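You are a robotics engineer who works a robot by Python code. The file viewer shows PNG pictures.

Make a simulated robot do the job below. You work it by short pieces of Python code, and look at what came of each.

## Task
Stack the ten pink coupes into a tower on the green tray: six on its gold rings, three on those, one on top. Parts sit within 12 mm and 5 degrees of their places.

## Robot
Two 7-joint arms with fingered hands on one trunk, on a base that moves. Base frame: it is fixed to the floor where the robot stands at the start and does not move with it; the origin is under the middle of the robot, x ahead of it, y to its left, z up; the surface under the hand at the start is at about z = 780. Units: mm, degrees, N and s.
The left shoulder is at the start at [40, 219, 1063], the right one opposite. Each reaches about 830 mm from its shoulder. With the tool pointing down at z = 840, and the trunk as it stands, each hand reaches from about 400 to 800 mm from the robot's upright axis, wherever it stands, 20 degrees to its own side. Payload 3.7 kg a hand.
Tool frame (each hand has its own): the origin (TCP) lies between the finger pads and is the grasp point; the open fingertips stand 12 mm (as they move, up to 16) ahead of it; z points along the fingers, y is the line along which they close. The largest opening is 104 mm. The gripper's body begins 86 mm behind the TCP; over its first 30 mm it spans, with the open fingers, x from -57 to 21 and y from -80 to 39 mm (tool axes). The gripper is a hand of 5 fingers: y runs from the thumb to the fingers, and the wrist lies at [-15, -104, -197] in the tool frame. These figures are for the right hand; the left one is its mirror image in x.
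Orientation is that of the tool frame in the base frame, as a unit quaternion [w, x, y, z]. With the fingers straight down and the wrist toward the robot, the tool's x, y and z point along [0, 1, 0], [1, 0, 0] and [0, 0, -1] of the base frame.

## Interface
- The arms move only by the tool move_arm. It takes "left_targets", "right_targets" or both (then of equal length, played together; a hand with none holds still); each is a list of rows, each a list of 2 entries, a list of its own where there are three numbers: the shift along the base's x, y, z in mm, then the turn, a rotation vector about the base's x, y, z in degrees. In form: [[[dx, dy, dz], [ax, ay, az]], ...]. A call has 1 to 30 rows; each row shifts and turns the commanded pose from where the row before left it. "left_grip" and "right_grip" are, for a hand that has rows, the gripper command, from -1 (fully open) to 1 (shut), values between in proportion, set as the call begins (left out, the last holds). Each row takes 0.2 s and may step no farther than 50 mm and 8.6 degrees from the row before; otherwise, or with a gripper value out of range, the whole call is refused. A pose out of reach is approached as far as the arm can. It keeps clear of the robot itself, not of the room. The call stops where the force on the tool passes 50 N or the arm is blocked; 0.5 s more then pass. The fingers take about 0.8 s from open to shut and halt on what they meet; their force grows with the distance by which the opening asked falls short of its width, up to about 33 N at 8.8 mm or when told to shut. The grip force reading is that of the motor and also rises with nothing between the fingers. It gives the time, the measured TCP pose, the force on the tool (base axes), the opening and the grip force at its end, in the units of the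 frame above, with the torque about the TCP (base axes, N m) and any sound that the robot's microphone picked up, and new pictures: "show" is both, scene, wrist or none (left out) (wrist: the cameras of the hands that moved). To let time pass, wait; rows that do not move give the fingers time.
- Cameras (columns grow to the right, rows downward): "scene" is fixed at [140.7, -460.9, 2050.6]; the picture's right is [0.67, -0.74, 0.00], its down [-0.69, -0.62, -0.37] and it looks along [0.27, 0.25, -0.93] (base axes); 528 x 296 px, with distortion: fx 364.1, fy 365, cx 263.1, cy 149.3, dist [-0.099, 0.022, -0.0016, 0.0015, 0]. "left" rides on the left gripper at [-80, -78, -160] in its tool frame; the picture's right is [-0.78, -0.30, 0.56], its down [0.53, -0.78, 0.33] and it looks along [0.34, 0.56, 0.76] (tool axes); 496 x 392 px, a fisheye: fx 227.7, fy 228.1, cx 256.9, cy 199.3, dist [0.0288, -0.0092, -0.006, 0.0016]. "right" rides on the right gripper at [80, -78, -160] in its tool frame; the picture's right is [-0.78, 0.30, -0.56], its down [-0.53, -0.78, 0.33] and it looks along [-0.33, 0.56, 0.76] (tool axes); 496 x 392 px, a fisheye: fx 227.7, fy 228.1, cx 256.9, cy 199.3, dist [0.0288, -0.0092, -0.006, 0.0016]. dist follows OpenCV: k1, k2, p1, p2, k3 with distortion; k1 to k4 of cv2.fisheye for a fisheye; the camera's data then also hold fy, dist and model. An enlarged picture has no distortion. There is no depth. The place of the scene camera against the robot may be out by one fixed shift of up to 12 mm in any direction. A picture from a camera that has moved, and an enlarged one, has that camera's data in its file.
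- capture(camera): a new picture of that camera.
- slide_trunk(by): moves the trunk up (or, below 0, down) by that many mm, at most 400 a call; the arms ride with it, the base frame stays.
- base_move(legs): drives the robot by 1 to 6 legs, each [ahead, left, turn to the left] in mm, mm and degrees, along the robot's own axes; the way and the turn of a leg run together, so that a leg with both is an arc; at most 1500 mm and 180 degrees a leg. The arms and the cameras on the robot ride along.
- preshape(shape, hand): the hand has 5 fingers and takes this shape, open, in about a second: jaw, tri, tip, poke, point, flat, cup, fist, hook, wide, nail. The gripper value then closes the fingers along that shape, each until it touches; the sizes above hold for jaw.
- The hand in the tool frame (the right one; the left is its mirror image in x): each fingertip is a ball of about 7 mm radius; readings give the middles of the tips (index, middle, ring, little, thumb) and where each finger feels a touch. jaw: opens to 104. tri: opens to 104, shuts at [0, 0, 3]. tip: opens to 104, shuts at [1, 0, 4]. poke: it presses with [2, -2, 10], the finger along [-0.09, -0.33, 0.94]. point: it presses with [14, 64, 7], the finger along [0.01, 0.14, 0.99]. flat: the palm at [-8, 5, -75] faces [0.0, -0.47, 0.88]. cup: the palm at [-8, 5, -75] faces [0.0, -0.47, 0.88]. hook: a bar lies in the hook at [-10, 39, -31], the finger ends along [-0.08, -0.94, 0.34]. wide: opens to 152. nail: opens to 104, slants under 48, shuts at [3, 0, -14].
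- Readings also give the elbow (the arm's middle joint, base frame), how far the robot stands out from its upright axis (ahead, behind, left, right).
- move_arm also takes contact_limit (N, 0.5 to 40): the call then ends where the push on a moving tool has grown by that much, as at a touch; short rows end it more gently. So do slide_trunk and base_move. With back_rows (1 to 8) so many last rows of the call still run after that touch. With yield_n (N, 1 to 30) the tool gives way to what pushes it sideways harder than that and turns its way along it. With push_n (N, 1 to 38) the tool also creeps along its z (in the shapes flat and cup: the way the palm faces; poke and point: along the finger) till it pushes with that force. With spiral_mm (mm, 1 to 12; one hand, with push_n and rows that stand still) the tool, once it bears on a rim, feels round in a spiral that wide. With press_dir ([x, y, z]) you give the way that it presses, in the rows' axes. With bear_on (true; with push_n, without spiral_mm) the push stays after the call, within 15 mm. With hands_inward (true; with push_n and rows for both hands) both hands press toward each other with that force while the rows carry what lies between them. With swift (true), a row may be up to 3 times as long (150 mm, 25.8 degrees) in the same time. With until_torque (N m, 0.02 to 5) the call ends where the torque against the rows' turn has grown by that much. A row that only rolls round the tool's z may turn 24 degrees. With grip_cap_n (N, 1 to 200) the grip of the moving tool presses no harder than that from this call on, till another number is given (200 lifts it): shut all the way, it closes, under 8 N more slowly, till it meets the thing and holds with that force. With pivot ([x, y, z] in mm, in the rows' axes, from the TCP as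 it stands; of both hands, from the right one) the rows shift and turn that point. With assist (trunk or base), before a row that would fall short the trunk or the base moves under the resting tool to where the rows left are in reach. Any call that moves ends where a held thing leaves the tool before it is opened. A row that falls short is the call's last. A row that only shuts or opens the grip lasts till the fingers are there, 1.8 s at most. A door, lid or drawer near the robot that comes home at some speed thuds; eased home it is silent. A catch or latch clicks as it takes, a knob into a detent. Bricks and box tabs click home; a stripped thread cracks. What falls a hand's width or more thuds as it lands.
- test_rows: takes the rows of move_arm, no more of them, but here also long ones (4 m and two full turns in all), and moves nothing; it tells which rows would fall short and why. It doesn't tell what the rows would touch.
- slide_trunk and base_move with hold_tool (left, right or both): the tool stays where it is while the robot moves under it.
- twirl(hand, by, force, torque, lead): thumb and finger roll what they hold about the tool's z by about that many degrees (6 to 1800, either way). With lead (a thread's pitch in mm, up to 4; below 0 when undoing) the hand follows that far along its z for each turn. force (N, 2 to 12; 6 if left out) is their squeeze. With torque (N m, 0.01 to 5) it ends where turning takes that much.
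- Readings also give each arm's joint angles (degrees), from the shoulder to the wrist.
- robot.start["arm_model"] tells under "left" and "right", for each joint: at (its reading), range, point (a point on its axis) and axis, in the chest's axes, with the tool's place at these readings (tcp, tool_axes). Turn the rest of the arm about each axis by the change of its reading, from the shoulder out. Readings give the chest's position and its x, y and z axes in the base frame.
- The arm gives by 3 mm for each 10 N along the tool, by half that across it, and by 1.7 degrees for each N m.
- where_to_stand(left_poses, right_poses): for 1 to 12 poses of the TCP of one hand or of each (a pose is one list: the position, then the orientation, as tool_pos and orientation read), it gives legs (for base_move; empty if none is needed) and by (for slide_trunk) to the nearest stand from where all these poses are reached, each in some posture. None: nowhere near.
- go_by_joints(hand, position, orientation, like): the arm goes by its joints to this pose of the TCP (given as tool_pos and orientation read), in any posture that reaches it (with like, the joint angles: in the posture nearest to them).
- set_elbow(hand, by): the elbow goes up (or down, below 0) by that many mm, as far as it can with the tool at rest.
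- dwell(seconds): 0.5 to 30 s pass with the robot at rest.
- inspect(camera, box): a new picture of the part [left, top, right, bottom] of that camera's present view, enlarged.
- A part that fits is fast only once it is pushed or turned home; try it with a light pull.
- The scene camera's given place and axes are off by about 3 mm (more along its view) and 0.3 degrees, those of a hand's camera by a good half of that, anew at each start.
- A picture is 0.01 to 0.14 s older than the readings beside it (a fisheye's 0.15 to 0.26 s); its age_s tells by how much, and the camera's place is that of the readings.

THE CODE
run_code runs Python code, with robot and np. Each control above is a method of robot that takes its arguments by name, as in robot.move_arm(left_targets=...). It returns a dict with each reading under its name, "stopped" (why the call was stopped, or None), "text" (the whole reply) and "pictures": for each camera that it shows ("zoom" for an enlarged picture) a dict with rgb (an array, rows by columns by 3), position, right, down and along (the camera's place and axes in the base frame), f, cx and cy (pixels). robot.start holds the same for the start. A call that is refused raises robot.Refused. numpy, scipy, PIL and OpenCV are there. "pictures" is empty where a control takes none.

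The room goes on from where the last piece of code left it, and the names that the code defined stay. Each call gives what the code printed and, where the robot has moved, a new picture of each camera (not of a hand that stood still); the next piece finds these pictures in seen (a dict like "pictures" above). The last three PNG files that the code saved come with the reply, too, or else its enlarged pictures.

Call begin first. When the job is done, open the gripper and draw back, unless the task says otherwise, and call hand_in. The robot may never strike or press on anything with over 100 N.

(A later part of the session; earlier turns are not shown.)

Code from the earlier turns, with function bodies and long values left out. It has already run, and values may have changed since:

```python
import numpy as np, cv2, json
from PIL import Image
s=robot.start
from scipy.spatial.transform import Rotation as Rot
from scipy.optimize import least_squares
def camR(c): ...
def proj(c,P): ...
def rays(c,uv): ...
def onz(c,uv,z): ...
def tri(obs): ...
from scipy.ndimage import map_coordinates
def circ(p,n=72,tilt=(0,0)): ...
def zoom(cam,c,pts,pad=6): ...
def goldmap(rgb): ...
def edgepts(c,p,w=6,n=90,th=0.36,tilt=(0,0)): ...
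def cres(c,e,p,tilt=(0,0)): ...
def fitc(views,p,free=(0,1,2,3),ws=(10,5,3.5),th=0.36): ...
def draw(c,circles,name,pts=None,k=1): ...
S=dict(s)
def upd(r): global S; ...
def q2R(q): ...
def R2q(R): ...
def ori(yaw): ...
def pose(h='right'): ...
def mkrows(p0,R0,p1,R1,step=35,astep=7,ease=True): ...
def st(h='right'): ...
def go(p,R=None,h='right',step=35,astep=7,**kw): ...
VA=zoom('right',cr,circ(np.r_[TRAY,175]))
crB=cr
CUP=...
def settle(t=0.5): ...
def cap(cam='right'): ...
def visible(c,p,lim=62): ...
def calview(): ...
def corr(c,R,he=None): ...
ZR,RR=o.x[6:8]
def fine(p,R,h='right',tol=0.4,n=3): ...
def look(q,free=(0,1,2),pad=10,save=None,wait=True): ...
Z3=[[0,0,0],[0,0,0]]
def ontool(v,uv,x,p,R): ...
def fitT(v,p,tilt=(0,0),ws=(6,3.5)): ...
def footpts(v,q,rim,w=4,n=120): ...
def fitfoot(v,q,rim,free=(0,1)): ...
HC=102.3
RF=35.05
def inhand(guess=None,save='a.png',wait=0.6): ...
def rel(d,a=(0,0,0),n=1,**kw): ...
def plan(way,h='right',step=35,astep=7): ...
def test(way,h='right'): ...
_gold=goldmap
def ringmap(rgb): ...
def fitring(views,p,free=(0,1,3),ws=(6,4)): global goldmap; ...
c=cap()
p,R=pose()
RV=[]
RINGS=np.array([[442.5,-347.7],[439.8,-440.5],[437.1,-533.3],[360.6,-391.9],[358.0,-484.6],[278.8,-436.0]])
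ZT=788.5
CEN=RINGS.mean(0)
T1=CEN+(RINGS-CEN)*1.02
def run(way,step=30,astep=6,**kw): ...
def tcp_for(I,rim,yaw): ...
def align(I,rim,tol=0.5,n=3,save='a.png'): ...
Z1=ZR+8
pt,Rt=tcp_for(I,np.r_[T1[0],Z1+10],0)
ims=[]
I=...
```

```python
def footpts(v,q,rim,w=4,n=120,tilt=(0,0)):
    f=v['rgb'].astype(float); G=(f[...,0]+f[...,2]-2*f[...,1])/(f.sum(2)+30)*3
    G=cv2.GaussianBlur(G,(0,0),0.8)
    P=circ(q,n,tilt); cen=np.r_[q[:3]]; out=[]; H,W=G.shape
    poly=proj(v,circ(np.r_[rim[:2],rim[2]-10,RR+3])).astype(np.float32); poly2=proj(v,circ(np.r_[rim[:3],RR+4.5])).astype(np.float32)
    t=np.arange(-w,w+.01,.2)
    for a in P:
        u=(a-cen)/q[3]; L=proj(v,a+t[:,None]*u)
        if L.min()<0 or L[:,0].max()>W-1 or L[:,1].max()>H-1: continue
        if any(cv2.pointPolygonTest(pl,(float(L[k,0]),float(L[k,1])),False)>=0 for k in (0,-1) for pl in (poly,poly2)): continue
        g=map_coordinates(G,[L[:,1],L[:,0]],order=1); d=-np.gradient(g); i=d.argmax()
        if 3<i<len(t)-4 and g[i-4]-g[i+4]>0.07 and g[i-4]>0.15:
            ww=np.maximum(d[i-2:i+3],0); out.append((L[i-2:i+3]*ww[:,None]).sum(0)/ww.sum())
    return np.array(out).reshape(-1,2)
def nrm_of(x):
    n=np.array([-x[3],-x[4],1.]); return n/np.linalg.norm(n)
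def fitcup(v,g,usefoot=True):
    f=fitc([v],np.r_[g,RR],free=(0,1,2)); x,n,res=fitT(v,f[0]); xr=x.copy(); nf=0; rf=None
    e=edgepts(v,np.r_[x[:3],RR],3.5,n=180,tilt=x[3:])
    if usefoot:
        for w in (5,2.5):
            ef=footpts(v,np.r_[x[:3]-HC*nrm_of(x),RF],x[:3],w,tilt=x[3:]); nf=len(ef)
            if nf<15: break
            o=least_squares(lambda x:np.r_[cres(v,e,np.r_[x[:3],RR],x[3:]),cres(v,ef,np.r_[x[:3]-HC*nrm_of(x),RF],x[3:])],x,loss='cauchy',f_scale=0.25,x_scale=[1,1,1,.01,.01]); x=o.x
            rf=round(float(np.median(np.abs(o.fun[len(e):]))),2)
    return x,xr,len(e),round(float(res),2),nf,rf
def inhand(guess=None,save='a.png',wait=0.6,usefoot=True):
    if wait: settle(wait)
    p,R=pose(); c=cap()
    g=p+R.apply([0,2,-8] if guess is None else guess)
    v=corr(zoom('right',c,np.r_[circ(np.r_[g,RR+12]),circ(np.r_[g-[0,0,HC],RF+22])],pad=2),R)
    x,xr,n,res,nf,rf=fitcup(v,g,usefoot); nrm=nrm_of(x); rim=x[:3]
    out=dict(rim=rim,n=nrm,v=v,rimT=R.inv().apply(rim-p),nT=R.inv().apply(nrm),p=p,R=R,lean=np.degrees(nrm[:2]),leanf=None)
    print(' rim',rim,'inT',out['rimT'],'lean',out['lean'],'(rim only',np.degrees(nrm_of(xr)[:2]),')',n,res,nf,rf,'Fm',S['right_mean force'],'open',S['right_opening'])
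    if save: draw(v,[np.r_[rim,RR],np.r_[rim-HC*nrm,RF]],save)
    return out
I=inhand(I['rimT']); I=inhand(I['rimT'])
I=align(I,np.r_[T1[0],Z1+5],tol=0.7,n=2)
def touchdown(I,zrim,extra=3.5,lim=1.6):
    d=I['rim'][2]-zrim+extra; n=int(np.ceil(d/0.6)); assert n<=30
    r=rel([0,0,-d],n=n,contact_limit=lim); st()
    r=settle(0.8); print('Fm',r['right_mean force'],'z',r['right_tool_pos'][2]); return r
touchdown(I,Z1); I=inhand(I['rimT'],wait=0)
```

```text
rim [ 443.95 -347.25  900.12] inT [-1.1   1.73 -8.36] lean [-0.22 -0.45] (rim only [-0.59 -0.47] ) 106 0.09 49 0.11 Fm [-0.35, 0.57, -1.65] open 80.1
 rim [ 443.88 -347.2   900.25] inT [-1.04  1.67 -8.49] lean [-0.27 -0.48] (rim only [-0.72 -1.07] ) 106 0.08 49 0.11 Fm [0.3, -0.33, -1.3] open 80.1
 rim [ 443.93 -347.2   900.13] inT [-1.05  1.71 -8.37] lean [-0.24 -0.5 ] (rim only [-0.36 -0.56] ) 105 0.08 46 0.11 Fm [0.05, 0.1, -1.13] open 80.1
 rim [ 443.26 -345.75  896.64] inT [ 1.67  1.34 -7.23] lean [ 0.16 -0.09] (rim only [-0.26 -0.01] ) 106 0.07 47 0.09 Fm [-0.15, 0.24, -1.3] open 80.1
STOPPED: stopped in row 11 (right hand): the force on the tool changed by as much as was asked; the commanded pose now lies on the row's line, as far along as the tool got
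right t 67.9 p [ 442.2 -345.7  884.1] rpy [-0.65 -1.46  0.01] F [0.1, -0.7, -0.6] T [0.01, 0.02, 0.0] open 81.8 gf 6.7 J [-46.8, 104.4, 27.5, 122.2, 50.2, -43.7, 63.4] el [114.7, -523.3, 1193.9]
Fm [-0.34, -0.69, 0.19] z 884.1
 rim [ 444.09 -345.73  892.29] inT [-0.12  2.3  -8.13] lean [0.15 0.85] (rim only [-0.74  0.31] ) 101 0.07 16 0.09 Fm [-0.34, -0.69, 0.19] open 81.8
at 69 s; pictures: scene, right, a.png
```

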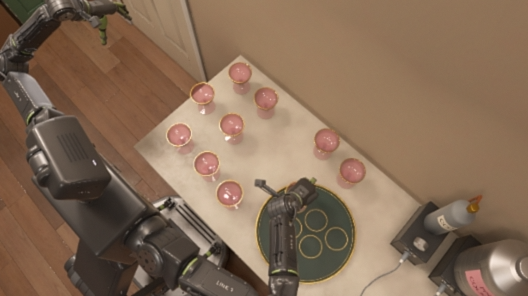

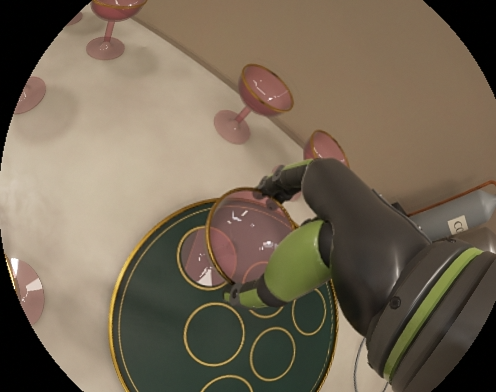

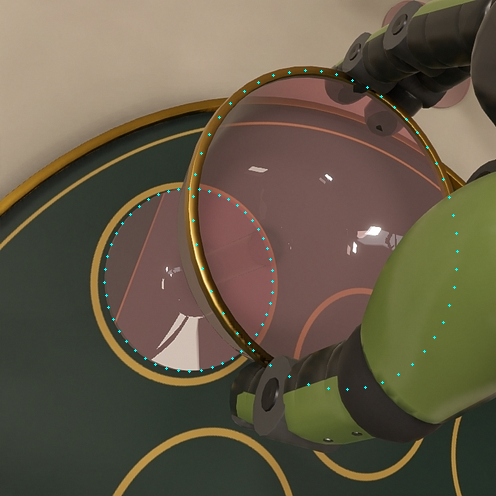

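```python
PL={}
def release(key,I,up=45):
    r=upd(robot.move_arm(right_targets=[Z3],right_grip=-1)); r=settle(0.5)
    print('open',S['right_opening'],S.get('right_touch') if 'right_touch' in r else None,S['right_fingertips'][0],S['right_fingertips'][1],S['right_fingertips'][4])
    assert S['right_opening']>100
    r=rel([0,0,20],n=3,contact_limit=3); assert not r['stopped']
    rel([0,0,up-20],n=2)
    f,v=look(np.r_[I['rim'],RR],free=(0,1,2),pad=30)
    x,xr,n,res,nf,rf=fitcup(v,f[0][:3]); PL[key]=f[0][:3]
    print('placed',key,f,'lean',np.degrees(nrm_of(x)[:2]),np.degrees(nrm_of(xr)[:2]),nf,rf)
    draw(v,[f[0]],'b.png')
release('R0',I)
```

```text
open 101.2 None [8.8, 57.6, 3.9] [-10.2, 58.4, 3.9] [0.1, -58.7, 1.8]
placed R0 (array([ 444.02, -348.31,  890.33,   44.17]), [63], 0.14) lean [-0.25 -0.22] [-0.25 -0.22] 0 None
at 74 s; pictures: scene, right, b.png
```

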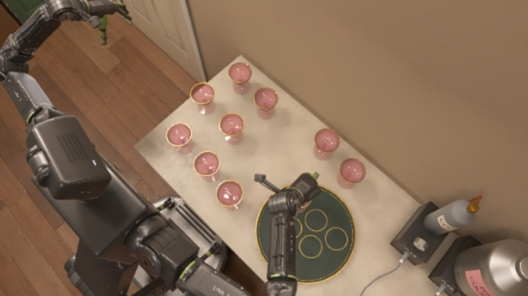

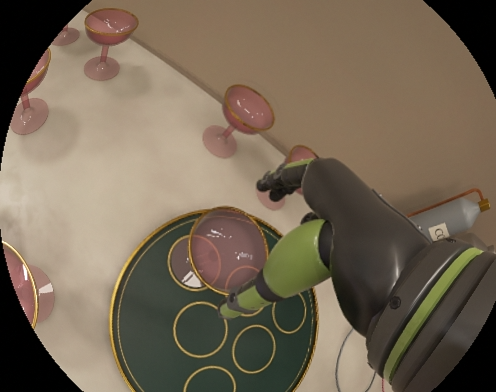

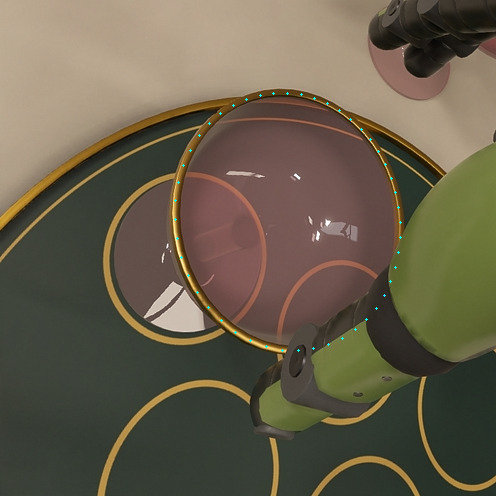

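```python
def relcheck(key,k,zr):
    c=cap(); p,R=pose(); g=PL[key]
    v=corr(zoom('right',c,np.r_[circ(np.r_[g,RR+8]),circ(np.r_[RINGS[k],ZT,46])],pad=2),R)
    a=fitc([v],np.r_[g[:2],zr,RR],free=(0,1,3)); b=fitring([v],np.r_[RINGS[k],ZT,37.65],free=(0,1,3),ws=(4,3))
    print('rim',a,'ring',b,'rim-ring',a[0][:2]-b[0][:2]); return a[0][:2]-b[0][:2]
relcheck('R0',0,892.3)
cs=cap('scene'); print(onz(cs,[[241,55],[330,131],[418,205],[134,147],[250,268]],780))
for i in (7,8,1,0,9,2):
    for y in (0,20,35): print(i,y,test([(np.r_[pose()[0][:2],1010],ori(0)),(np.r_[CUP[i],1010],ori(y)),(np.r_[CUP[i],876],ori(y))]))
```

```text
rim (array([ 443.23, -347.51,  892.3 ,   43.66]), [62], 0.1) ring (array([ 442.23, -347.74,  788.5 ,   37.64]), [86], 0.03) rim-ring [1.   0.22]
[[ 767.07  231.41  780.  ]
 [ 741.98 -263.32  780.  ]
 [ 727.97 -681.91  780.  ]
 [ 190.08  248.11  780.  ]
 [ 166.65 -377.77  780.  ]]
7 0 right hand would fall short: row 12, 13 (row 12: joint 1, 2 at its end (1 is at the shoulder); short by 17.0 mm and 0.0 degrees; another posture of the arm reaches the last pose; with assist the robot looks for a place from which the rows are in reach)
7 20 right hand would fall short: row 12, 13 (row 12: joint 1, 2 at its end (1 is at the shoulder); short by 23.0 mm and 0.0 degrees; another posture of the arm reaches the last pose; with assist the robot looks for a place from which the rows are in reach)
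7 35 right hand would fall short: row 11, 12, 13 (row 11: joint 1, 2 at its end (1 is at the shoulder); short by 19.0 mm and 0.0 degrees; another posture of the arm reaches the last pose; with assist the robot looks for a place from which the rows are in reach)
8 0 every row is in reach
8 20 right hand would fall short: row 12, 13 (row 12: joint 1, 5 at its end (1 is at the shoulder); short by 23.0 mm and 0.0 degrees; another posture of the arm reaches the last pose; with assist the robot looks for a place from which the rows are in reach)
8 35 right hand would fall short: row 10, 11, 12, 13 (row 10: joint 1, 5 at its end (1 is at the shoulder); short by 10.0 mm and 0.0 degrees; another posture of the arm reaches the last pose; with assist the robot looks for a place from which the rows are in reach)
1 0 right hand would fall short: row 9, 10, 11, 12, 13, 14, 15, 16 (row 9: joint 1, 2 at its end (1 is at the shoulder); short by 6.0 mm and 0.0 degrees; another posture of the arm reaches the last pose; with assist the robot looks for a place from which the rows are in reach)
1 20 right hand would fall short: row 10, 11, 12, 13, 14, 15, 16 (row 10: joint 1, 2 at its end (1 is at the shoulder); short by 36.0 mm and 2.0 degrees; another posture of the arm reaches the last pose; with assist the robot looks for a place from which the rows are in reach)
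1 35 right hand would fall short: row 10, 11, 12, 13, 14, 15, 16 (row 10: joint 1, 2 at its end (1 is at the shoulder); short by 30.0 mm and 3.0 degrees; another posture of the arm reaches the last pose; with assist the robot looks for a place from which the rows are in reach)
0 0 right hand would fall short: row 10, 11, 12, 13, 14, 15, 17, 18, 19 (row 10: joint 1, 2 at its end (1 is at the shoulder); short by 46.0 mm and 0.0 degrees; another posture of the arm reaches the last pose; with assist the robot looks for a place from which the rows are in reach)
0 20 right hand would fall short: row 10, 11, 12, 13, 14, 15, 17, 18, 19 (row 10: joint 1, 2 at its end (1 is at the shoulder); short by 32.0 mm and 1.0 degrees; another posture of the arm reaches the last pose; with assist the robot looks for a place from which the rows are in reach)
0 35 right hand would fall short: row 10, 11, 12, 13, 14, 15, 17, 18, 19 (row 10: joint 1, 2 at its end (1 is at the shoulder); short by 23.0 mm and 1.0 degrees; another posture of the arm reaches the last pose; with assist the robot looks for a place from which the rows are in reach)
9 0 right hand would fall short: row 10, 11, 12, 13, 14, 15, 17, 18, 19 (row 10: joint 1, 2 at its end (1 is at the shoulder); short by 35.0 mm and 0.0 degrees; another posture of the arm reaches the last pose; with assist the robot looks for a place from which the rows are in reach)
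9 20 right hand would fall short: row 10, 11, 12, 13, 14, 15, 17, 18, 19 (row 10: joint 1, 2 at its end (1 is at the shoulder); short by 17.0 mm and 1.0 degrees; another posture of the arm reaches the last pose; with assist the robot looks for a place from which the rows are in reach)
9 35 right hand would fall short: row 10, 11, 12, 13, 14, 15, 17, 18, 19 (row 10: joint 1, 2 at its end (1 is at the shoulder); short by 4.0 mm and 0.0 degrees; another posture of the arm reaches the last pose; with assist the robot looks for a place from which the rows are in reach)
2 0 right hand would fall short: row 10, 11, 12, 13, 14, 15, 16 (row 10: joint 1, 2 at its end (1 is at the shoulder); short by 11.0 mm and 0.0 degrees; another posture of the arm reaches the last pose; with assist the robot looks for a place from which the rows are in reach)
2 20 right hand would fall short: row 11, 12, 13, 14, 15, 16 (row 11: joint 1, 2 at its end (1 is at the shoulder); short by 25.0 mm and 1.0 degrees; another posture of the arm reaches the last pose; with assist the robot looks for a place from which the rows are in reach)
2 35 right hand would fall short: row 11, 12, 13, 14, 15, 16 (row 11: joint 1, 2 at its end (1 is at the shoulder); short by 8.0 mm and 1.0 degrees; another posture of the arm reaches the last pose; with assist the robot looks for a place from which the rows are in reach)
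at 74 s; pictures: scene, 249_zoom.png
```

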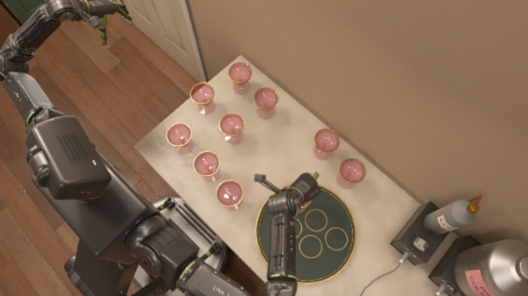

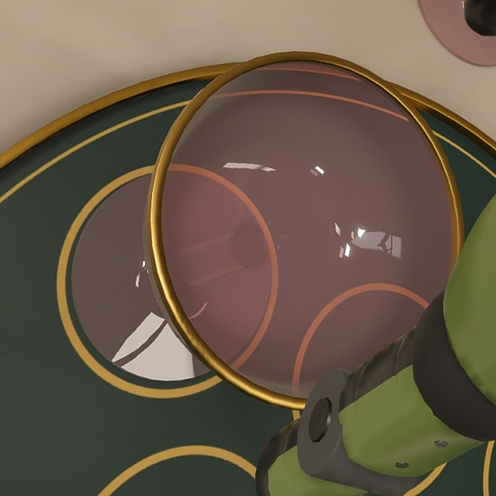

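```python
AM=s['arm_model']
def fk(q,h='right',chest=None):
    m=AM[h]; R=np.eye(3); t=np.zeros(3); pts=[]
    for i in range(7):
        a=np.array(m['axis'][i]); a=a/np.linalg.norm(a); p=np.array(m['point'][i]); pts.append(R@p+t)
        Ri=Rot.from_rotvec(a*np.radians(q[i]-m['at'][i])).as_matrix(); t=t+R@(p-Ri@p); R=R@Ri
    tcp=R@np.array(m['tcp'])+t; Rt=R@np.array(m['tool_axes']).T
    c=np.array(S['chest position'] if chest is None else chest)
    return tcp+c,Rt,np.array(pts)+c
print(fk(S['right_joint angles'])[0],S['right_tool_pos'],fk(S['right_joint angles'])[2][3],S['right_elbow'])
LIM=np.array(AM['right']['range'])
def ik(p,R,q0,ez=None,chest=None,h='right',w=0.02):
    Rm=R.as_matrix()
    def f(q):
        a,b,pts=fk(q,h,chest); e=[a-p,Rot.from_matrix(b@Rm.T).as_rotvec(degrees=True)*5]
        e.append([(pts[3][2]-ez)*0.1] if ez is not None else (q-q0)*w)
        return np.concatenate(e)
    o=least_squares(f,np.clip(q0,LIM[:,0]+1,LIM[:,1]-1),bounds=(LIM[:,0],LIM[:,1]),max_nfev=60)
    return o.x,np.linalg.norm(o.fun[:6]),fk(o.x,h,chest)[2][3]
qn=np.array([70,50,-50,100,70,-90,20.])
for name,pp,y in [('7',np.r_[CUP[7],876],15),('7h',np.r_[CUP[7],1020],15),('0',np.r_[CUP[0],876],30),('9',np.r_[CUP[9],876],30),('2',np.r_[CUP[2],876],20),('R3',np.r_[T1[3],884],-32),('R1',np.r_[T1[1],884],28),('R5',np.r_[T1[5],884],80),('R3h',np.r_[T1[3],1020],-32),('top',np.r_[CEN,1120],0)]:
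    for ez in (1000,1080,1160):
        q,e,el=ik(pp,ori(y),qn,ez); print(name,ez,q.round(0),round(e,1),el.round(0))
```

```text
[ 441.67 -344.3   931.81] [442.7, -345.5, 930.1] [ 101.26 -524.11 1196.46] [101.9, -528.2, 1194.2]
7 1000 [ 55.  30. -29.  63.  47. -71.  -6.] 0.0 [ 279. -368. 1000.]
7 1080 [ 74.  42. -73.  63.  73. -53.   6.] 0.0 [ 279. -415. 1080.]
7 1160 [  96.   41. -116.   63.  100.  -35.    7.] 0.0 [ 291. -410. 1160.]
7h 1000 [ 67.  12.   5.  64.  16. -97. -21.] 0.6 [ 332. -283. 1040.]
7h 1080 [ 73.  33. -35.  63.  54. -83.  -2.] 0.0 [ 306. -378. 1080.]
7h 1160 [ 93.  43. -80.  63.  83. -65.   6.] 0.0 [ 285. -417. 1160.]
0 1000 [ 68. -23. -21.  28.  11. -60.   0.] 1.9 [ 315.  -87. 1054.]
0 1080 [ 76. -16. -61.  26.  49. -54.  10.] 0.0 [ 332. -110. 1080.]
0 1160 [  94.  -21. -147.   26.  142.  -35.    8.] 0.3 [ 333.  -94. 1149.]
9 1000 [ 61.  -6. -67.  79.  31. -79.  42.] 0.0 [ 318. -167. 1000.]
9 1080 [ 78.  -2. -89.  79.  48. -67.  57.] 0.0 [ 349. -186. 1080.]
9 1160 [  94.   -4. -109.   79.   62.  -53.   69.] 0.0 [ 354. -174. 1160.]
2 1000 [ 60.  23. -68. 108.  36. -84.  53.] 0.0 [ 301. -325. 1000.]
2 1080 [ 77.  27. -88. 108.  44. -73.  67.] 0.0 [ 325. -341. 1080.]
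2 1160 [  94.   24. -108.  108.   50.  -61.   79.] 0.0 [ 336. -330. 1160.]
R3 1000 [ 134.   96. -147.  136.   41.  -76.   81.] 2.5 [  34. -533. 1117.]
R3 1080 [ 134.   95. -147.  136.   41.  -76.   82.] 0.9 [  38. -534. 1120.]
R3 1160 [ 20.  94. -38. 136.  42. -70.  89.] 0.0 [  50. -534. 1160.]
R1 1000 [  6.  62.  10.  98.  79. -74. -25.] 0.0 [  74. -498. 1000.]
R1 1080 [  4.  78.  -4.  98.  92. -56. -23.] 0.0 [  63. -527. 1080.]
R1 1160 [ 133.   86. -147.   98.  107.  -41.  -27.] 0.1 [  73. -533. 1153.]
R5 1000 [ 157.  121. -141.  105.  103. -101.  -76.] 0.0 [  -5. -497. 1000.]
R5 1080 [ 129.  109. -130.  105.  115.  -85.  -81.] 0.0 [ -20. -523. 1080.]
R5 1160 [ 73. 103. -88. 105. 129. -71. -90.] 0.0 [  -9. -531. 1160.]
R3h 1000 [  19.   66.   12.  135.   55. -115.   59.] 0.7 [  99. -509. 1033.]
R3h 1080 [  13.   76.   12.  135.   61. -106.   65.] 0.0 [  75. -526. 1080.]
R3h 1160 [ 56.  93. -40. 135.  68. -90.  73.] 0.0 [  44. -534. 1160.]
top 1000 [  43.   65.   12.  111.   72. -115.   15.] 0.9 [ 142. -506. 1063.]
top 1080 [  41.   71.   10.  111.   76. -109.   17.] 0.0 [ 121. -517. 1080.]
top 1160 [ 64.  92. -29. 111.  91. -87.  20.] 0.0 [  47. -534. 1160.]
at 74 s; pictures: none, as the robot has not moved
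```

```python
p,R=pose(); run([(np.r_[p[:2],1030],ori(0)),([470,-430,1030],ori(0))]); st()
r=upd(robot.set_elbow(hand='right',by=1070-S['right_elbow'][2])); st()
for i in (7,8,1,0,9,2):
    for y in (0,30): print(i,y,test([(np.r_[CUP[i],1010],ori(y)),(np.r_[CUP[i],876],ori(y))]))
```

```text
right t 77.2 p [ 470.9 -430.9 1029.3] rpy [-0.   -0.49  0.08] F [-0.2, 0.3, -0.3] T [-0.02, -0.02, -0.07] open 100.9 gf 0.0 J [-26.4, 100.0, 34.1, 105.1, 86.2, -59.8, 23.8] el [83.4, -528.6, 1199.0]
right t 78.7 p [ 470.6 -430.8 1029.1] rpy [-0.08 -0.41  0.  ] F [0.3, -0.4, -0.4] T [-0.01, 0.0, -0.01] open 100.9 gf 0.0 J [-57.7, 96.7, 71.0, 104.8, 82.8, -66.9, 23.0] el [90.9, -533.0, 1164.6]
7 0 right hand would fall short: row 9, 10 (row 9: joint 1, 2 at its end (1 is at the shoulder); short by 16.0 mm and 0.0 degrees; another posture of the arm reaches the last pose; with assist the robot looks for a place from which the rows are in reach)
7 30 right hand would fall short: row 9, 10 (row 9: joint 1, 2 at its end (1 is at the shoulder); short by 44.0 mm and 0.0 degrees; another posture of the arm reaches the last pose; with assist the robot looks for a place from which the rows are in reach)
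8 0 every row is in reach
8 30 right hand would fall short: row 7, 8, 9 (row 7: joint 1, 5 at its end (1 is at the shoulder); short by 12.0 mm and 0.0 degrees; another posture of the arm reaches the last pose; with assist the robot looks for a place from which the rows are in reach)
1 0 right hand would fall short: row 8, 9, 10, 11, 13, 14, 15 (row 8: joint 1, 2 at its end (1 is at the shoulder); short by 17.0 mm and 0.0 degrees; another posture of the arm reaches the last pose; with assist the robot looks for a place from which the rows are in reach)
1 30 right hand would fall short: row 9, 10, 11, 13, 14, 15 (row 9: joint 1, 2 at its end (1 is at the shoulder); short by 41.0 mm and 3.0 degrees; another posture of the arm reaches the last pose; with assist the robot looks for a place from which the rows are in reach)
0 0 right hand would fall short: row 8, 9, 10, 11, 12, 13, 14, 15, 16, 17 (row 8: joint 1, 2 at its end (1 is at the shoulder); short by 43.0 mm and 0.0 degrees; another posture of the arm reaches the last pose; with assist the robot looks for a place from which the rows are in reach)
0 30 right hand would fall short: row 8, 9, 10, 11, 12, 13, 14, 15, 16, 17 (row 8: joint 1, 2 at its end (1 is at the shoulder); short by 23.0 mm and 1.0 degrees; another posture of the arm reaches the last pose; with assist the robot looks for a place from which the rows are in reach)
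9 0 right hand would fall short: row 9, 10, 11, 12, 13, 14, 16, 17, 18 (row 9: joint 1, 2 at its end (1 is at the shoulder); short by 43.0 mm and 0.0 degrees; another posture of the arm reaches the last pose; with assist the robot looks for a place from which the rows are in reach)
9 30 right hand would fall short: row 9, 10, 11, 12, 13, 14, 15, 16, 17, 18 (row 9: joint 1, 2 at its end (1 is at the shoulder); short by 13.0 mm and 1.0 degrees; another posture of the arm reaches the last pose; with assist the robot looks for a place from which the rows are in reach)
2 0 right hand would fall short: row 8, 9, 10, 12, 13, 14 (row 8: joint 1, 2 at its end (1 is at the shoulder); short by 6.0 mm and 0.0 degrees; another posture of the arm reaches the last pose; with assist the robot looks for a place from which the rows are in reach)
2 30 right hand would fall short: row 9, 10, 12, 13, 14 (row 9: joint 1, 2 at its end (1 is at the shoulder); short by 13.0 mm and 1.0 degrees; another posture of the arm reaches the last pose; with assist the robot looks for a place from which the rows are in reach)
at 79 s; pictures: scene, right
```

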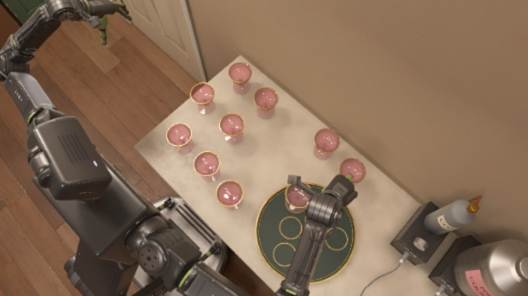

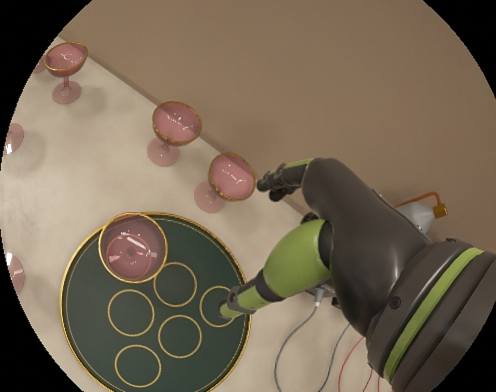

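```python
def repost(pp,R,ez,q0=qn,do=False):
    q,e,el=ik(np.array(pp,float),R,q0,ez); qa=np.array(S['right_joint angles'])
    P=np.array([np.r_[fk(qa+(q-qa)*t)[0],fk(qa+(q-qa)*t)[2][3]] for t in np.linspace(0,1,9)])
    print(q.round(0),round(e,2),el.round(0)); print('tcp/elbow min',P.min(0).round(0),'max',P.max(0).round(0))
    if do:
        r=upd(robot.go_by_joints(hand='right',position=list(map(float,pp)),orientation=R2q(R),like=q.tolist())); st()
    return q
run([([470,-430,1080],ori(0))])
repost([480,-400,1080],ori(0),1080)
```

```text
[ 57.  63. -19. 103.  66. -99.  20.] 0.0 [ 175. -498. 1080.]
tcp/elbow min [ 415. -508. 1047.   53. -535. 1070.] max [ 480. -400. 1085.  175. -498. 1185.]
at 80 s; pictures: scene, right
```

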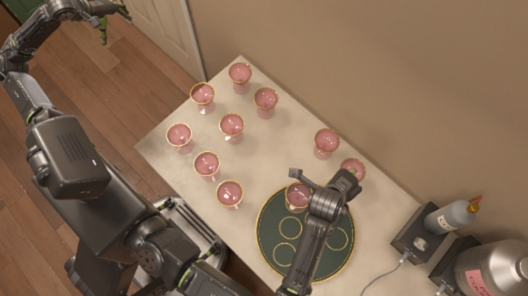

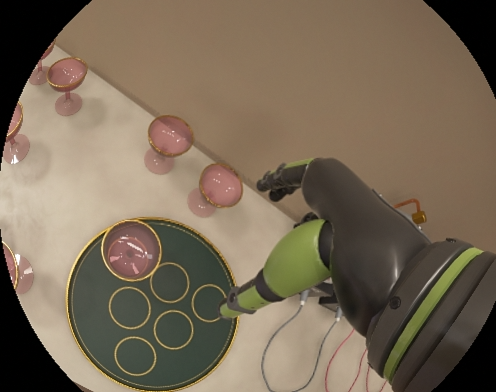

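```python
repost([480,-400,1080],ori(0),1080,do=True)
for i in (7,8,1,0,9,2):
    for y in (0,30): print(i,y,test([(np.r_[CUP[i],1010],ori(y)),(np.r_[CUP[i],876],ori(y))]))
```

```text
[ 57.  63. -19. 103.  66. -99.  20.] 0.0 [ 175. -498. 1080.]
tcp/elbow min [ 415. -508. 1047.   53. -535. 1070.] max [ 480. -400. 1085.  175. -498. 1185.]
right t 84.2 p [ 480.  -398.9 1079.1] rpy [ 0.24 -0.08  0.16] F [-0.1, -0.1, -0.9] T [0.0, -0.05, 0.04] open 100.9 gf 0.1 J [-33.5, 106.4, 50.2, 102.3, 91.1, -68.1, 26.4] el [107.4, -518.6, 1212.0]
7 0 right hand would fall short: row 9, 10 (row 9: joint 1, 2 at its end (1 is at the shoulder); short by 10.0 mm and 0.0 degrees; another posture of the arm reaches the last pose; with assist the robot looks for a place from which the rows are in reach)
7 30 right hand would fall short: row 9, 10 (row 9: joint 1, 2 at its end (1 is at the shoulder); short by 35.0 mm and 0.0 degrees; another posture of the arm reaches the last pose; with assist the robot looks for a place from which the rows are in reach)
8 0 every row is in reach
8 30 right hand would fall short: row 7, 8, 9 (row 7: joint 1, 5 at its end (1 is at the shoulder); short by 9.0 mm and 0.0 degrees; another posture of the arm reaches the last pose; with assist the robot looks for a place from which the rows are in reach)
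1 0 right hand would fall short: row 7, 8, 9, 10, 12, 13, 14 (row 7: joint 1, 2 at its end (1 is at the shoulder); short by 12.0 mm and 0.0 degrees; another posture of the arm reaches the last pose; with assist the robot looks for a place from which the rows are in reach)
1 30 right hand would fall short: row 8, 9, 10, 12, 13, 14 (row 8: joint 1, 2 at its end (1 is at the shoulder); short by 38.0 mm and 2.0 degrees; another posture of the arm reaches the last pose; with assist the robot looks for a place from which the rows are in reach)
0 0 right hand would fall short: row 7, 8, 9, 10, 11, 12, 13, 15, 16, 17 (row 7: joint 1, 2 at its end (1 is at the shoulder); short by 7.0 mm and 0.0 degrees; another posture of the arm reaches the last pose; with assist the robot looks for a place from which the rows are in reach)
0 30 right hand would fall short: row 8, 9, 10, 11, 12, 13, 15, 16, 17 (row 8: joint 1, 2 at its end (1 is at the shoulder); short by 35.0 mm and 2.0 degrees; another posture of the arm reaches the last pose; with assist the robot looks for a place from which the rows are in reach)
9 0 right hand would fall short: row 8, 9, 10, 11, 12, 13, 15, 16, 17 (row 8: joint 1, 2 at its end (1 is at the shoulder); short by 36.0 mm and 0.0 degrees; another posture of the arm reaches the last pose; with assist the robot looks for a place from which the rows are in reach)
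9 30 right hand would fall short: row 8, 9, 10, 11, 12, 13, 15, 16, 17 (row 8: joint 1, 2 at its end (1 is at the shoulder); short by 7.0 mm and 0.0 degrees; another posture of the arm reaches the last pose; with assist the robot looks for a place from which the rows are in reach)
2 0 right hand would fall short: row 8, 9, 10, 12, 13, 14 (row 8: joint 1, 2 at its end (1 is at the shoulder); short by 11.0 mm and 0.0 degrees; another posture of the arm reaches the last pose; with assist the robot looks for a place from which the rows are in reach)
2 30 right hand would fall short: row 9, 10, 12, 13, 14 (row 9: joint 1, 2 at its end (1 is at the shoulder); short by 15.0 mm and 1.0 degrees; another posture of the arm reaches the last pose; with assist the robot looks for a place from which the rows are in reach)
at 84 s; pictures: scene, right
```

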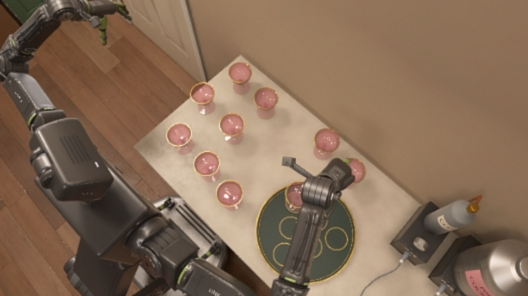

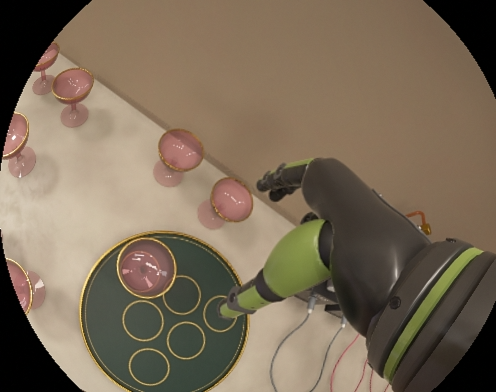

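```python
q=repost([560,-170,1080],ori(15),1100)
try:
    r=upd(robot.go_by_joints(hand='right',position=[560.,-170.,1080.],orientation=R2q(ori(15)),like=[float(round(a,1)) for a in q])); st(); print(r['text'][-500:])
except robot.Refused as e: print(e)
```

```text
[ 80.  35. -47.  94.  61. -97.  29.] 0.0 [ 307. -386. 1100.]
tcp/elbow min [ 439. -492.  975.   58. -535. 1023.] max [ 560. -170. 1082.  307. -386. 1213.]
right t 88.7 p [ 560.3 -168.3 1080.9] rpy [ 0.16 -0.02 14.95] F [-0.6, 0.2, 0.4] T [0.02, 0.02, 0.0] open 100.9 gf 0.1 J [82.1, 36.1, -49.9, 93.8, 62.7, -94.7, 31.0] el [302.5, -391.6, 1108.5]
right_gripper_force: 0.1
right_shape: tri
right_fingertips: [[9.6, 58.5, 2.2], [-10.2, 58.4, 3.9], [-25.6, -7.5, -55.0], [-35.9, -7.9, -62.4], [0.1, -58.7, 1.8]]
right_joint angles: [82.1, 36.1, -49.9, 93.8, 62.7, -94.7, 31.0]
right_elbow: [302.5, -391.6, 1108.5]
trunk travel left (down, up): [-370.0, 102.0]
robot x, y, heading: [-3.4, -1.6, 0.2]
stands out: [639.0, 363.0, 599.0, 472.0]
chest position: [1.6, 0.4, 1132.6]
chest axes: [[1.0, 0.0, -0.0016], [0.0, 1.0, -0.001], [0.0016, 0.001, 1.0]]
at 89 s; pictures: scene, right
```

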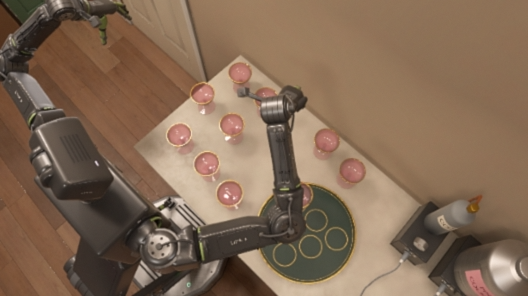

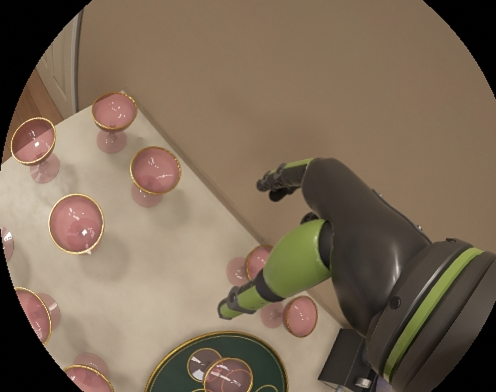

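```python
def pick(i,yaw,zc=1020,zhi=None):
    R=ori(yaw); xy=np.array(CUP[i]); off=R.apply([0,1.5,0])[:2]
    way=[(np.r_[xy-off,zc if zhi is None else zhi],R),(np.r_[xy-off,ZR+24],R)]
    t=test(way+[(np.r_[xy-off,ZR-8],R)]); print(t); assert t.startswith('every')
    run(way,step=35)
    f,v=look(np.r_[xy,ZR,RR],free=(0,1,3),save='c.png'); print('cup',i,f); assert f[2]<0.3 and abs(f[0][3]-RR)<0.8 and np.linalg.norm(f[0][:2]-xy)<14
    CUP[i]=f[0][:2].tolist()
    p,R0=pose(); d=np.r_[f[0][:2]-off-p[:2],0]; rel(d,(R*R0.inv()).as_rotvec(degrees=True),n=2)
    r=rel([0,0,ZR-7.5-p[2]],n=7,contact_limit=2.5); assert not r['stopped']
    f,v=look(np.r_[CUP[i],ZR,RR],free=(0,1,2)); p,R0=pose(); o=R0.inv().apply(f[0][:3]-p); print('cup in tool',o)
    if abs(o[0])>2 or abs(o[1]-1.5)>2 or abs(o[2]+7.5)>2.5:
        assert np.abs(o-[0,1.5,-7.5]).max()<6
        rel(R0.apply(o-[0,1.5,-7.5]),n=2)
    r=upd(robot.move_arm(right_targets=[Z3],right_grip=1,grip_cap_n=7)); r=settle(0.5); print('open',S['right_opening'],S['right_gripper_force'],r.get('right_touch'))
    assert 74<S['right_opening']<90
    rel([0,0,25],n=4); I=inhand(); st()
    assert -13<I['rimT'][2]<-3 and np.linalg.norm(I['lean'])<4
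    p,R0=pose(); run([(np.r_[p[:2],zc],R0)],step=28)
    return I
print(test([(np.r_[CUP[7],1020],ori(20)),(np.r_[CUP[7],876],ori(20)),(np.r_[CUP[7],1020],ori(20)),(np.r_[T1[3],1020],ori(-32)),(np.r_[T1[3],884],ori(-32))]))
I=pick(7,20)
```

```text
every row is in reach
every row is in reach
cup 7 (array([ 659.93, -292.13,  884.62,   44.1 ]), [65], 0.04)
cup in tool [-1.06 -0.93 -8.89]
open 84.8 7.0 [[8.6, 43.0, -4.9], [-6.6, 41.9, 2.9], None, None, [0.5, -43.7, -7.2]]
 rim [ 657.57 -294.19  911.23] inT [-0.14  1.83 -8.83] lean [ 0.49 -0.44] (rim only [ 0.19 -0.34] ) 107 0.06 57 0.11 Fm [-0.11, -0.15, -1.29] open 82.3
right t 99.9 p [ 655.8 -294.7  902.4] rpy [-0.07  0.09 20.11] F [0.3, 0.2, -0.5] T [0.01, -0.01, 0.01] open 82.3 gf 6.9 J [65.3, 38.5, -48.8, 64.5, 64.1, -65.9, -4.6] el [280.5, -403.1, 1045.0]
at 102 s; pictures: scene, right, c.png, a.png
```

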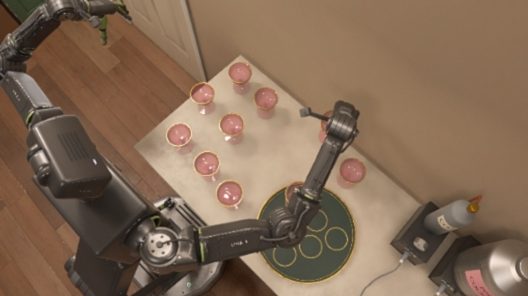

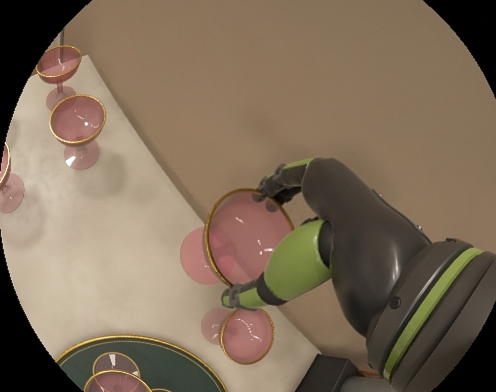

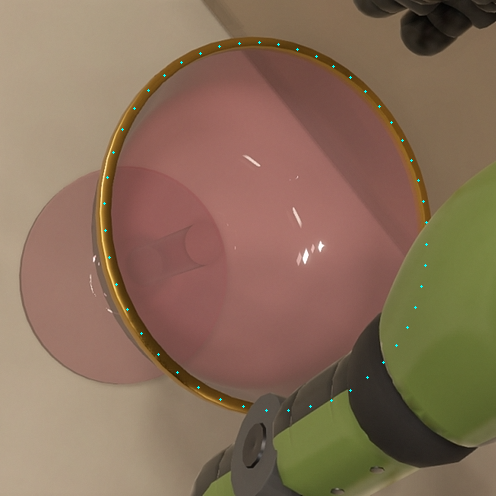

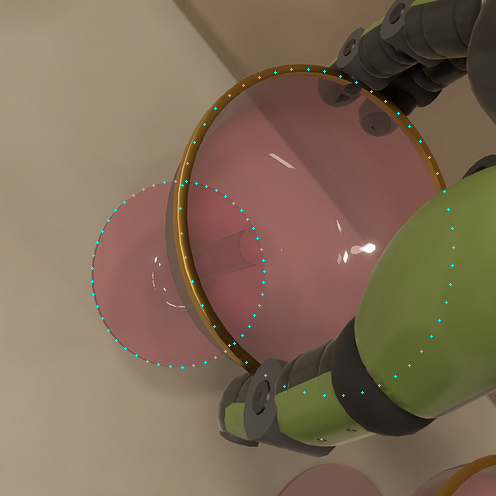

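```python
PL['R0']=np.array([443.5,-347.5,892.3]); Z1=892.0
T1=CEN+(RINGS-CEN)*1.02+[0,-1.2]
def others(I,keys,ring=None):
    c=cap(); p,R=pose(); out={}
    for k in keys:
        g=PL[k]
        try:
            v=corr(zoom('right',c,circ(np.r_[g,RR+8]),pad=2),R); f=fitc([v],np.r_[g,RR-0.2],free=(0,1),ws=(5,3))
        except Exception as e: print(k,'unseen'); continue
        if f[0] is None: print(k,'unseen'); continue
        out[k]=f[0][:3]; print('  ',k,'seen at',f[0][:2],'diff',f[0][:2]-g[:2],f[1],f[2],'dist to held',np.linalg.norm(f[0][:2]-I['rim'][:2]).round(1))
    if ring is not None:
        v=corr(zoom('right',c,circ(np.r_[RINGS[ring],ZT,46]),pad=2),R); b=fitring([v],np.r_[RINGS[ring],ZT,37.65],free=(0,1),ws=(5,3))
        if b[0] is not None: print('   ring diff',b[0][:2]-RINGS[ring],b[1:],'held-ring',I['rim'][:2]-b[0][:2])
    return out
def hover(I,xy,zrim,yaw,zc,out=(0,0),via=(),h=22):
    rim=np.r_[np.array(xy)+out,zrim+h]
    pt,Rt=tcp_for(I,rim,yaw)
    way=list(via)+[(np.r_[pt[:2],zc],Rt)]
    t=test(way+[(pt-[0,0,h+3],Rt)]); print(t); assert t.startswith('every')
    run(way,step=28,astep=5.5)
    I=inhand(I['rimT'],usefoot=False,save=None); assert np.linalg.norm(I['rim'][:2]-rim[:2])<5 and np.linalg.norm(I['lean'])<3.5
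    p,R=pose(); d=np.r_[rim[:2]-I['rim'][:2],0]
    if np.linalg.norm(d)>1: rel(d)
    dz=rim[2]-I['rim'][2]; r=rel([0,0,dz],n=max(2,int(np.ceil(abs(dz)/14)))); st()
    return inhand(I['rimT'])
I=hover(I,T1[3],Z1,-35,1020,out=(-3,-2)); others(I,['R0'],3)
```

```text
every row is in reach
 rim [ 356.16 -389.35 1030.04] inT [ -0.35  -1.22 -11.74] lean [-0.06 -0.28] (rim only [-0.06 -0.28] ) 108 0.07 0 None Fm [-0.21, 0.04, -1.04] open 81.0
right t 109.2 p [ 356.4 -394.9  903.7] rpy [ -0.77   0.01 -34.97] F [0.5, 1.0, -0.6] T [-0.04, 0.03, 0.02] open 80.2 gf 6.9 J [44.5, 93.6, -55.0, 137.6, 46.4, -77.6, 87.2] el [44.1, -538.2, 1148.5]
 rim [ 357.69 -395.17  912.3 ] inT [ 0.38  1.02 -8.21] lean [-0.67 -1.34] (rim only [ 0.9  -1.55] ) 108 0.15 60 0.1 Fm [-0.08, -0.16, -0.98] open 80.2
   R0 seen at [ 443.89 -348.01] diff [ 0.39 -0.51] [88] 0.29 dist to held 98.3
   ring diff [ 1.07 -0.41] ([76], 0.03) held-ring [-3.97 -2.86]
at 110 s; pictures: scene, right, a.png
```

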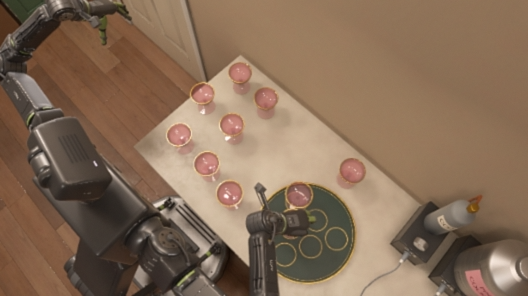

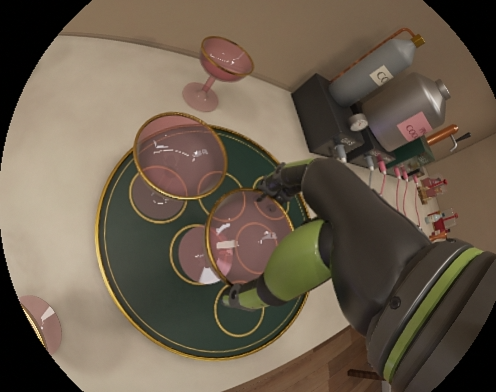

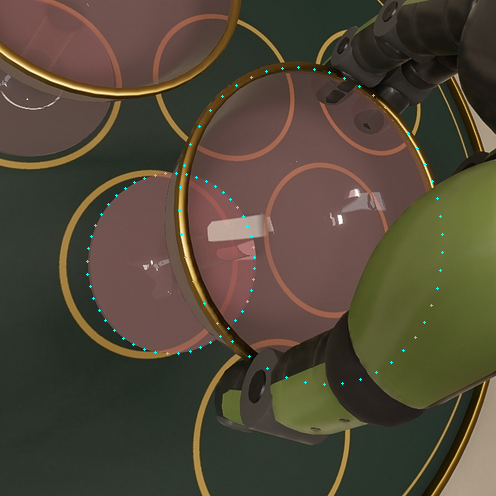

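```python
def setdown(I,xy,zrim,nb=(),ring=None,mind=92.8):
    I=align(I,np.r_[xy,zrim+14],tol=1.0,n=1)
    I=align(I,np.r_[xy,zrim+9],tol=0.8,n=2)
    o=others(I,nb,ring)
    for k,g in o.items(): assert np.linalg.norm(g[:2]-I['rim'][:2])>mind,(k,'too near')
    assert np.linalg.norm(I['lean'])<1.3 and np.linalg.norm(I['rim'][:2]-xy)<2
    dz=I['rim'][2]-zrim-4
    if dz>1.5: rel([0,0,-dz],n=int(np.ceil(dz/3))); I['rim']=I['rim']-[0,0,dz]
    touchdown(I,zrim,extra=4)
    return inhand(I['rimT'],wait=0,usefoot=False)
I=setdown(I,T1[3]+[0.6,-0.4],Z1,['R0'],3)
```

```text
rim [ 358.04 -395.23  912.14] inT [ 0.43  1.17 -8.14] lean [-0.66 -1.35] (rim only [ 1.17 -1.85] ) 108 0.15 57 0.12 Fm [-0.27, 0.25, -0.9] open 80.2
 rim [ 359.36 -391.44  905.13] inT [ 1.38 -0.31 -8.28] lean [-0.21 -0.46] (rim only [0.56 0.19] ) 108 0.1 55 0.1 Fm [-0.05, -0.05, -1.69] open 80.2
 rim [ 359.37 -391.54  905.2 ] inT [ 1.33 -0.24 -8.25] lean [-0.21 -0.47] (rim only [0.6 0.2] ) 108 0.11 55 0.09 Fm [0.1, -0.17, -0.99] open 80.2
 rim [ 361.83 -392.36  901.15] inT [ 0.42  0.39 -5.17] lean [0.18 0.58] (rim only [0.57 1.49] ) 106 0.09 55 0.11 Fm [0.21, -0.11, -1.4] open 80.6
 rim [ 359.8  -393.77  900.99] inT [ 0.3  0.4 -6.5] lean [-0.25  0.61] (rim only [-0.7   0.32] ) 105 0.1 55 0.07 Fm [-0.28, 0.07, -1.55] open 83.4
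   R0 seen at [ 442.4  -347.69] diff [-1.1  -0.19] [88] 0.31 dist to held 94.6
   ring diff [-0.17 -0.19] ([78], 0.05) held-ring [-0.63 -1.69]
STOPPED: stopped in row 12 (right hand): the force on the tool changed by as much as was asked; the commanded pose now lies on the row's line, as far along as the tool got
right t 118.5 p [ 358.9 -394.5  883.8] rpy [ -1.95  -0.27 -34.81] F [-0.7, 0.8, 0.2] T [0.03, 0.0, 0.0] open 83.4 gf 7.4 J [42.3, 90.7, -56.5, 136.5, 41.9, -78.6, 88.4] el [58.5, -536.1, 1137.9]
Fm [-0.36, -0.09, -0.37] z 883.9
 rim [ 359.78 -393.48  888.2 ] inT [ 1.11  0.21 -4.34] lean [-1.37  0.48] (rim only [-1.37  0.48] ) 106 0.09 0 None Fm [-0.36, -0.09, -0.37] open 83.4
at 119 s; pictures: scene, right, a.png
```

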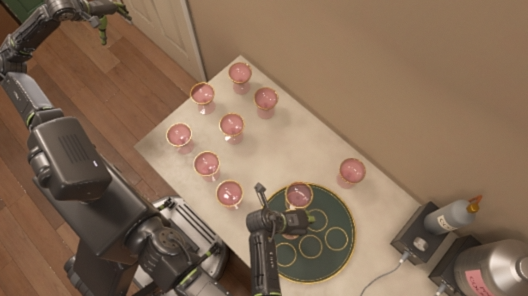

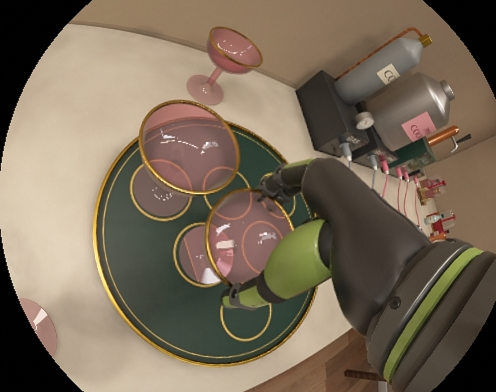

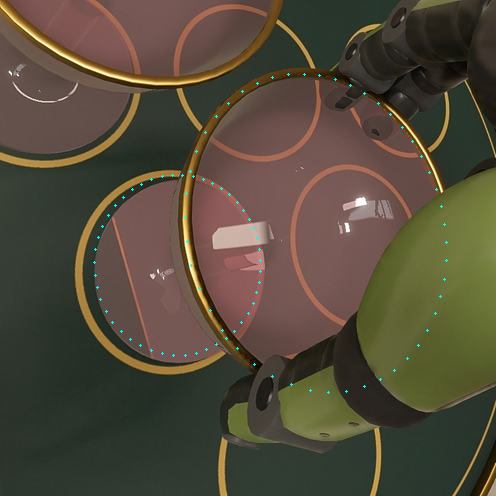

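```python
def release(key,I,zr,up=45):
    r=upd(robot.move_arm(right_targets=[Z3],right_grip=-1)); r=settle(0.5)
    print('open',S['right_opening'],r.get('right_touch'))
    assert S['right_opening']>100
    r=rel([0,0,18],n=3,contact_limit=3); assert not r['stopped']
    rel([0,0,up-18],n=2)
    f,v=look(np.r_[I['rim'][:2],zr,RR-0.2],free=(0,1,3),pad=30); PL[key]=f[0][:3]
    x,n,res=fitT(v,f[0]); print('placed',key,f,'free fit',x[:3],'lean',np.degrees(nrm_of(x)[:2]))
    draw(v,[f[0]],'b.png')
release('R3',I,Z1)
o=others(dict(rim=PL['R3']),['R0'],3)
for i,y in ((8,0),(1,20),(0,30),(9,25)):
    print(i,test([(np.r_[pose()[0][:2],1020],ori(-30)),(np.r_[CUP[i],1020],ori(y)),(np.r_[CUP[i],876],ori(y))]))
```

```text
open 98.9 None
Traceback (most recent call last):
  File "code32", line 11, in <module>
    release('R3',I,Z1)
    ~~~~~~~^^^^^^^^^^^
  File "code32", line 5, in release
    assert S['right_opening']>100
           ^^^^^^^^^^^^^^^^^^^^^^
AssertionError
at 125 s; pictures: scene, right
```

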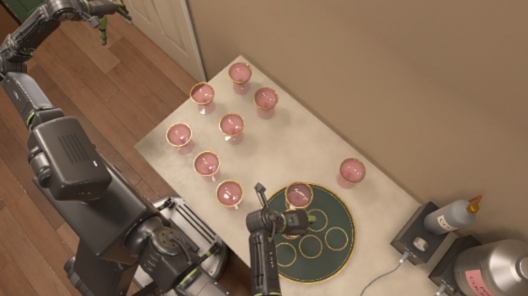

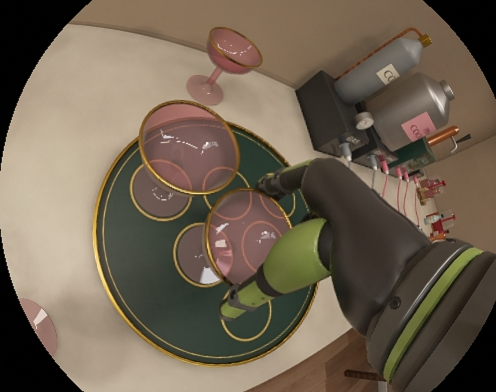

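```python
print(S['right_fingertips'])
def release(key,I,zr,up=45):
    r=upd(robot.move_arm(right_targets=[Z3],right_grip=-1)); r=settle(0.5)
    print('open',S['right_opening'],r.get('right_touch'))
    assert S['right_opening']>96 and r.get('right_touch') is None
    r=rel([0,0,18],n=3,contact_limit=3); assert not r['stopped']
    rel([0,0,up-18],n=2)
    f,v=look(np.r_[I['rim'][:2],zr,RR-0.2],free=(0,1,3),pad=30); PL[key]=f[0][:3]
    x,n,res=fitT(v,f[0]); print('placed',key,f,'free fit',x[:3],'lean',np.degrees(nrm_of(x)[:2]))
    draw(v,[f[0]],'b.png')
release('R3',I,891)
PL['R0'][2]=891
o=others(dict(rim=PL['R3']),['R0'],3)
for i,y in ((8,0),(1,20),(0,30),(9,25)):
    print(i,test([(np.r_[pose()[0][:2],1020],ori(-30)),(np.r_[CUP[i],1020],ori(y)),(np.r_[CUP[i],876],ori(y))]))
```

```text
[[9.4, 56.7, 2.7], [-9.4, 59.1, 4.4], [-24.5, -6.7, -55.9], [-36.3, -7.6, -61.4], [-0.4, -59.6, 1.1]]
open 98.9 None
placed R3 (array([ 360.88, -393.77,  891.  ,   44.31]), [72], 0.21) free fit [ 360.98 -393.79  890.74] lean [0.51 1.13]
   R0 seen at [ 443.86 -347.55] diff [ 0.36 -0.05] [86] 0.34 dist to held 95.0
   ring diff [0.17 0.53] ([81], 0.05) held-ring [ 0.1 -2.4]
8 every row is in reach
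1 every row is in reach
0 every row is in reach
9 every row is in reach
at 128 s; pictures: scene, right, b.png
```

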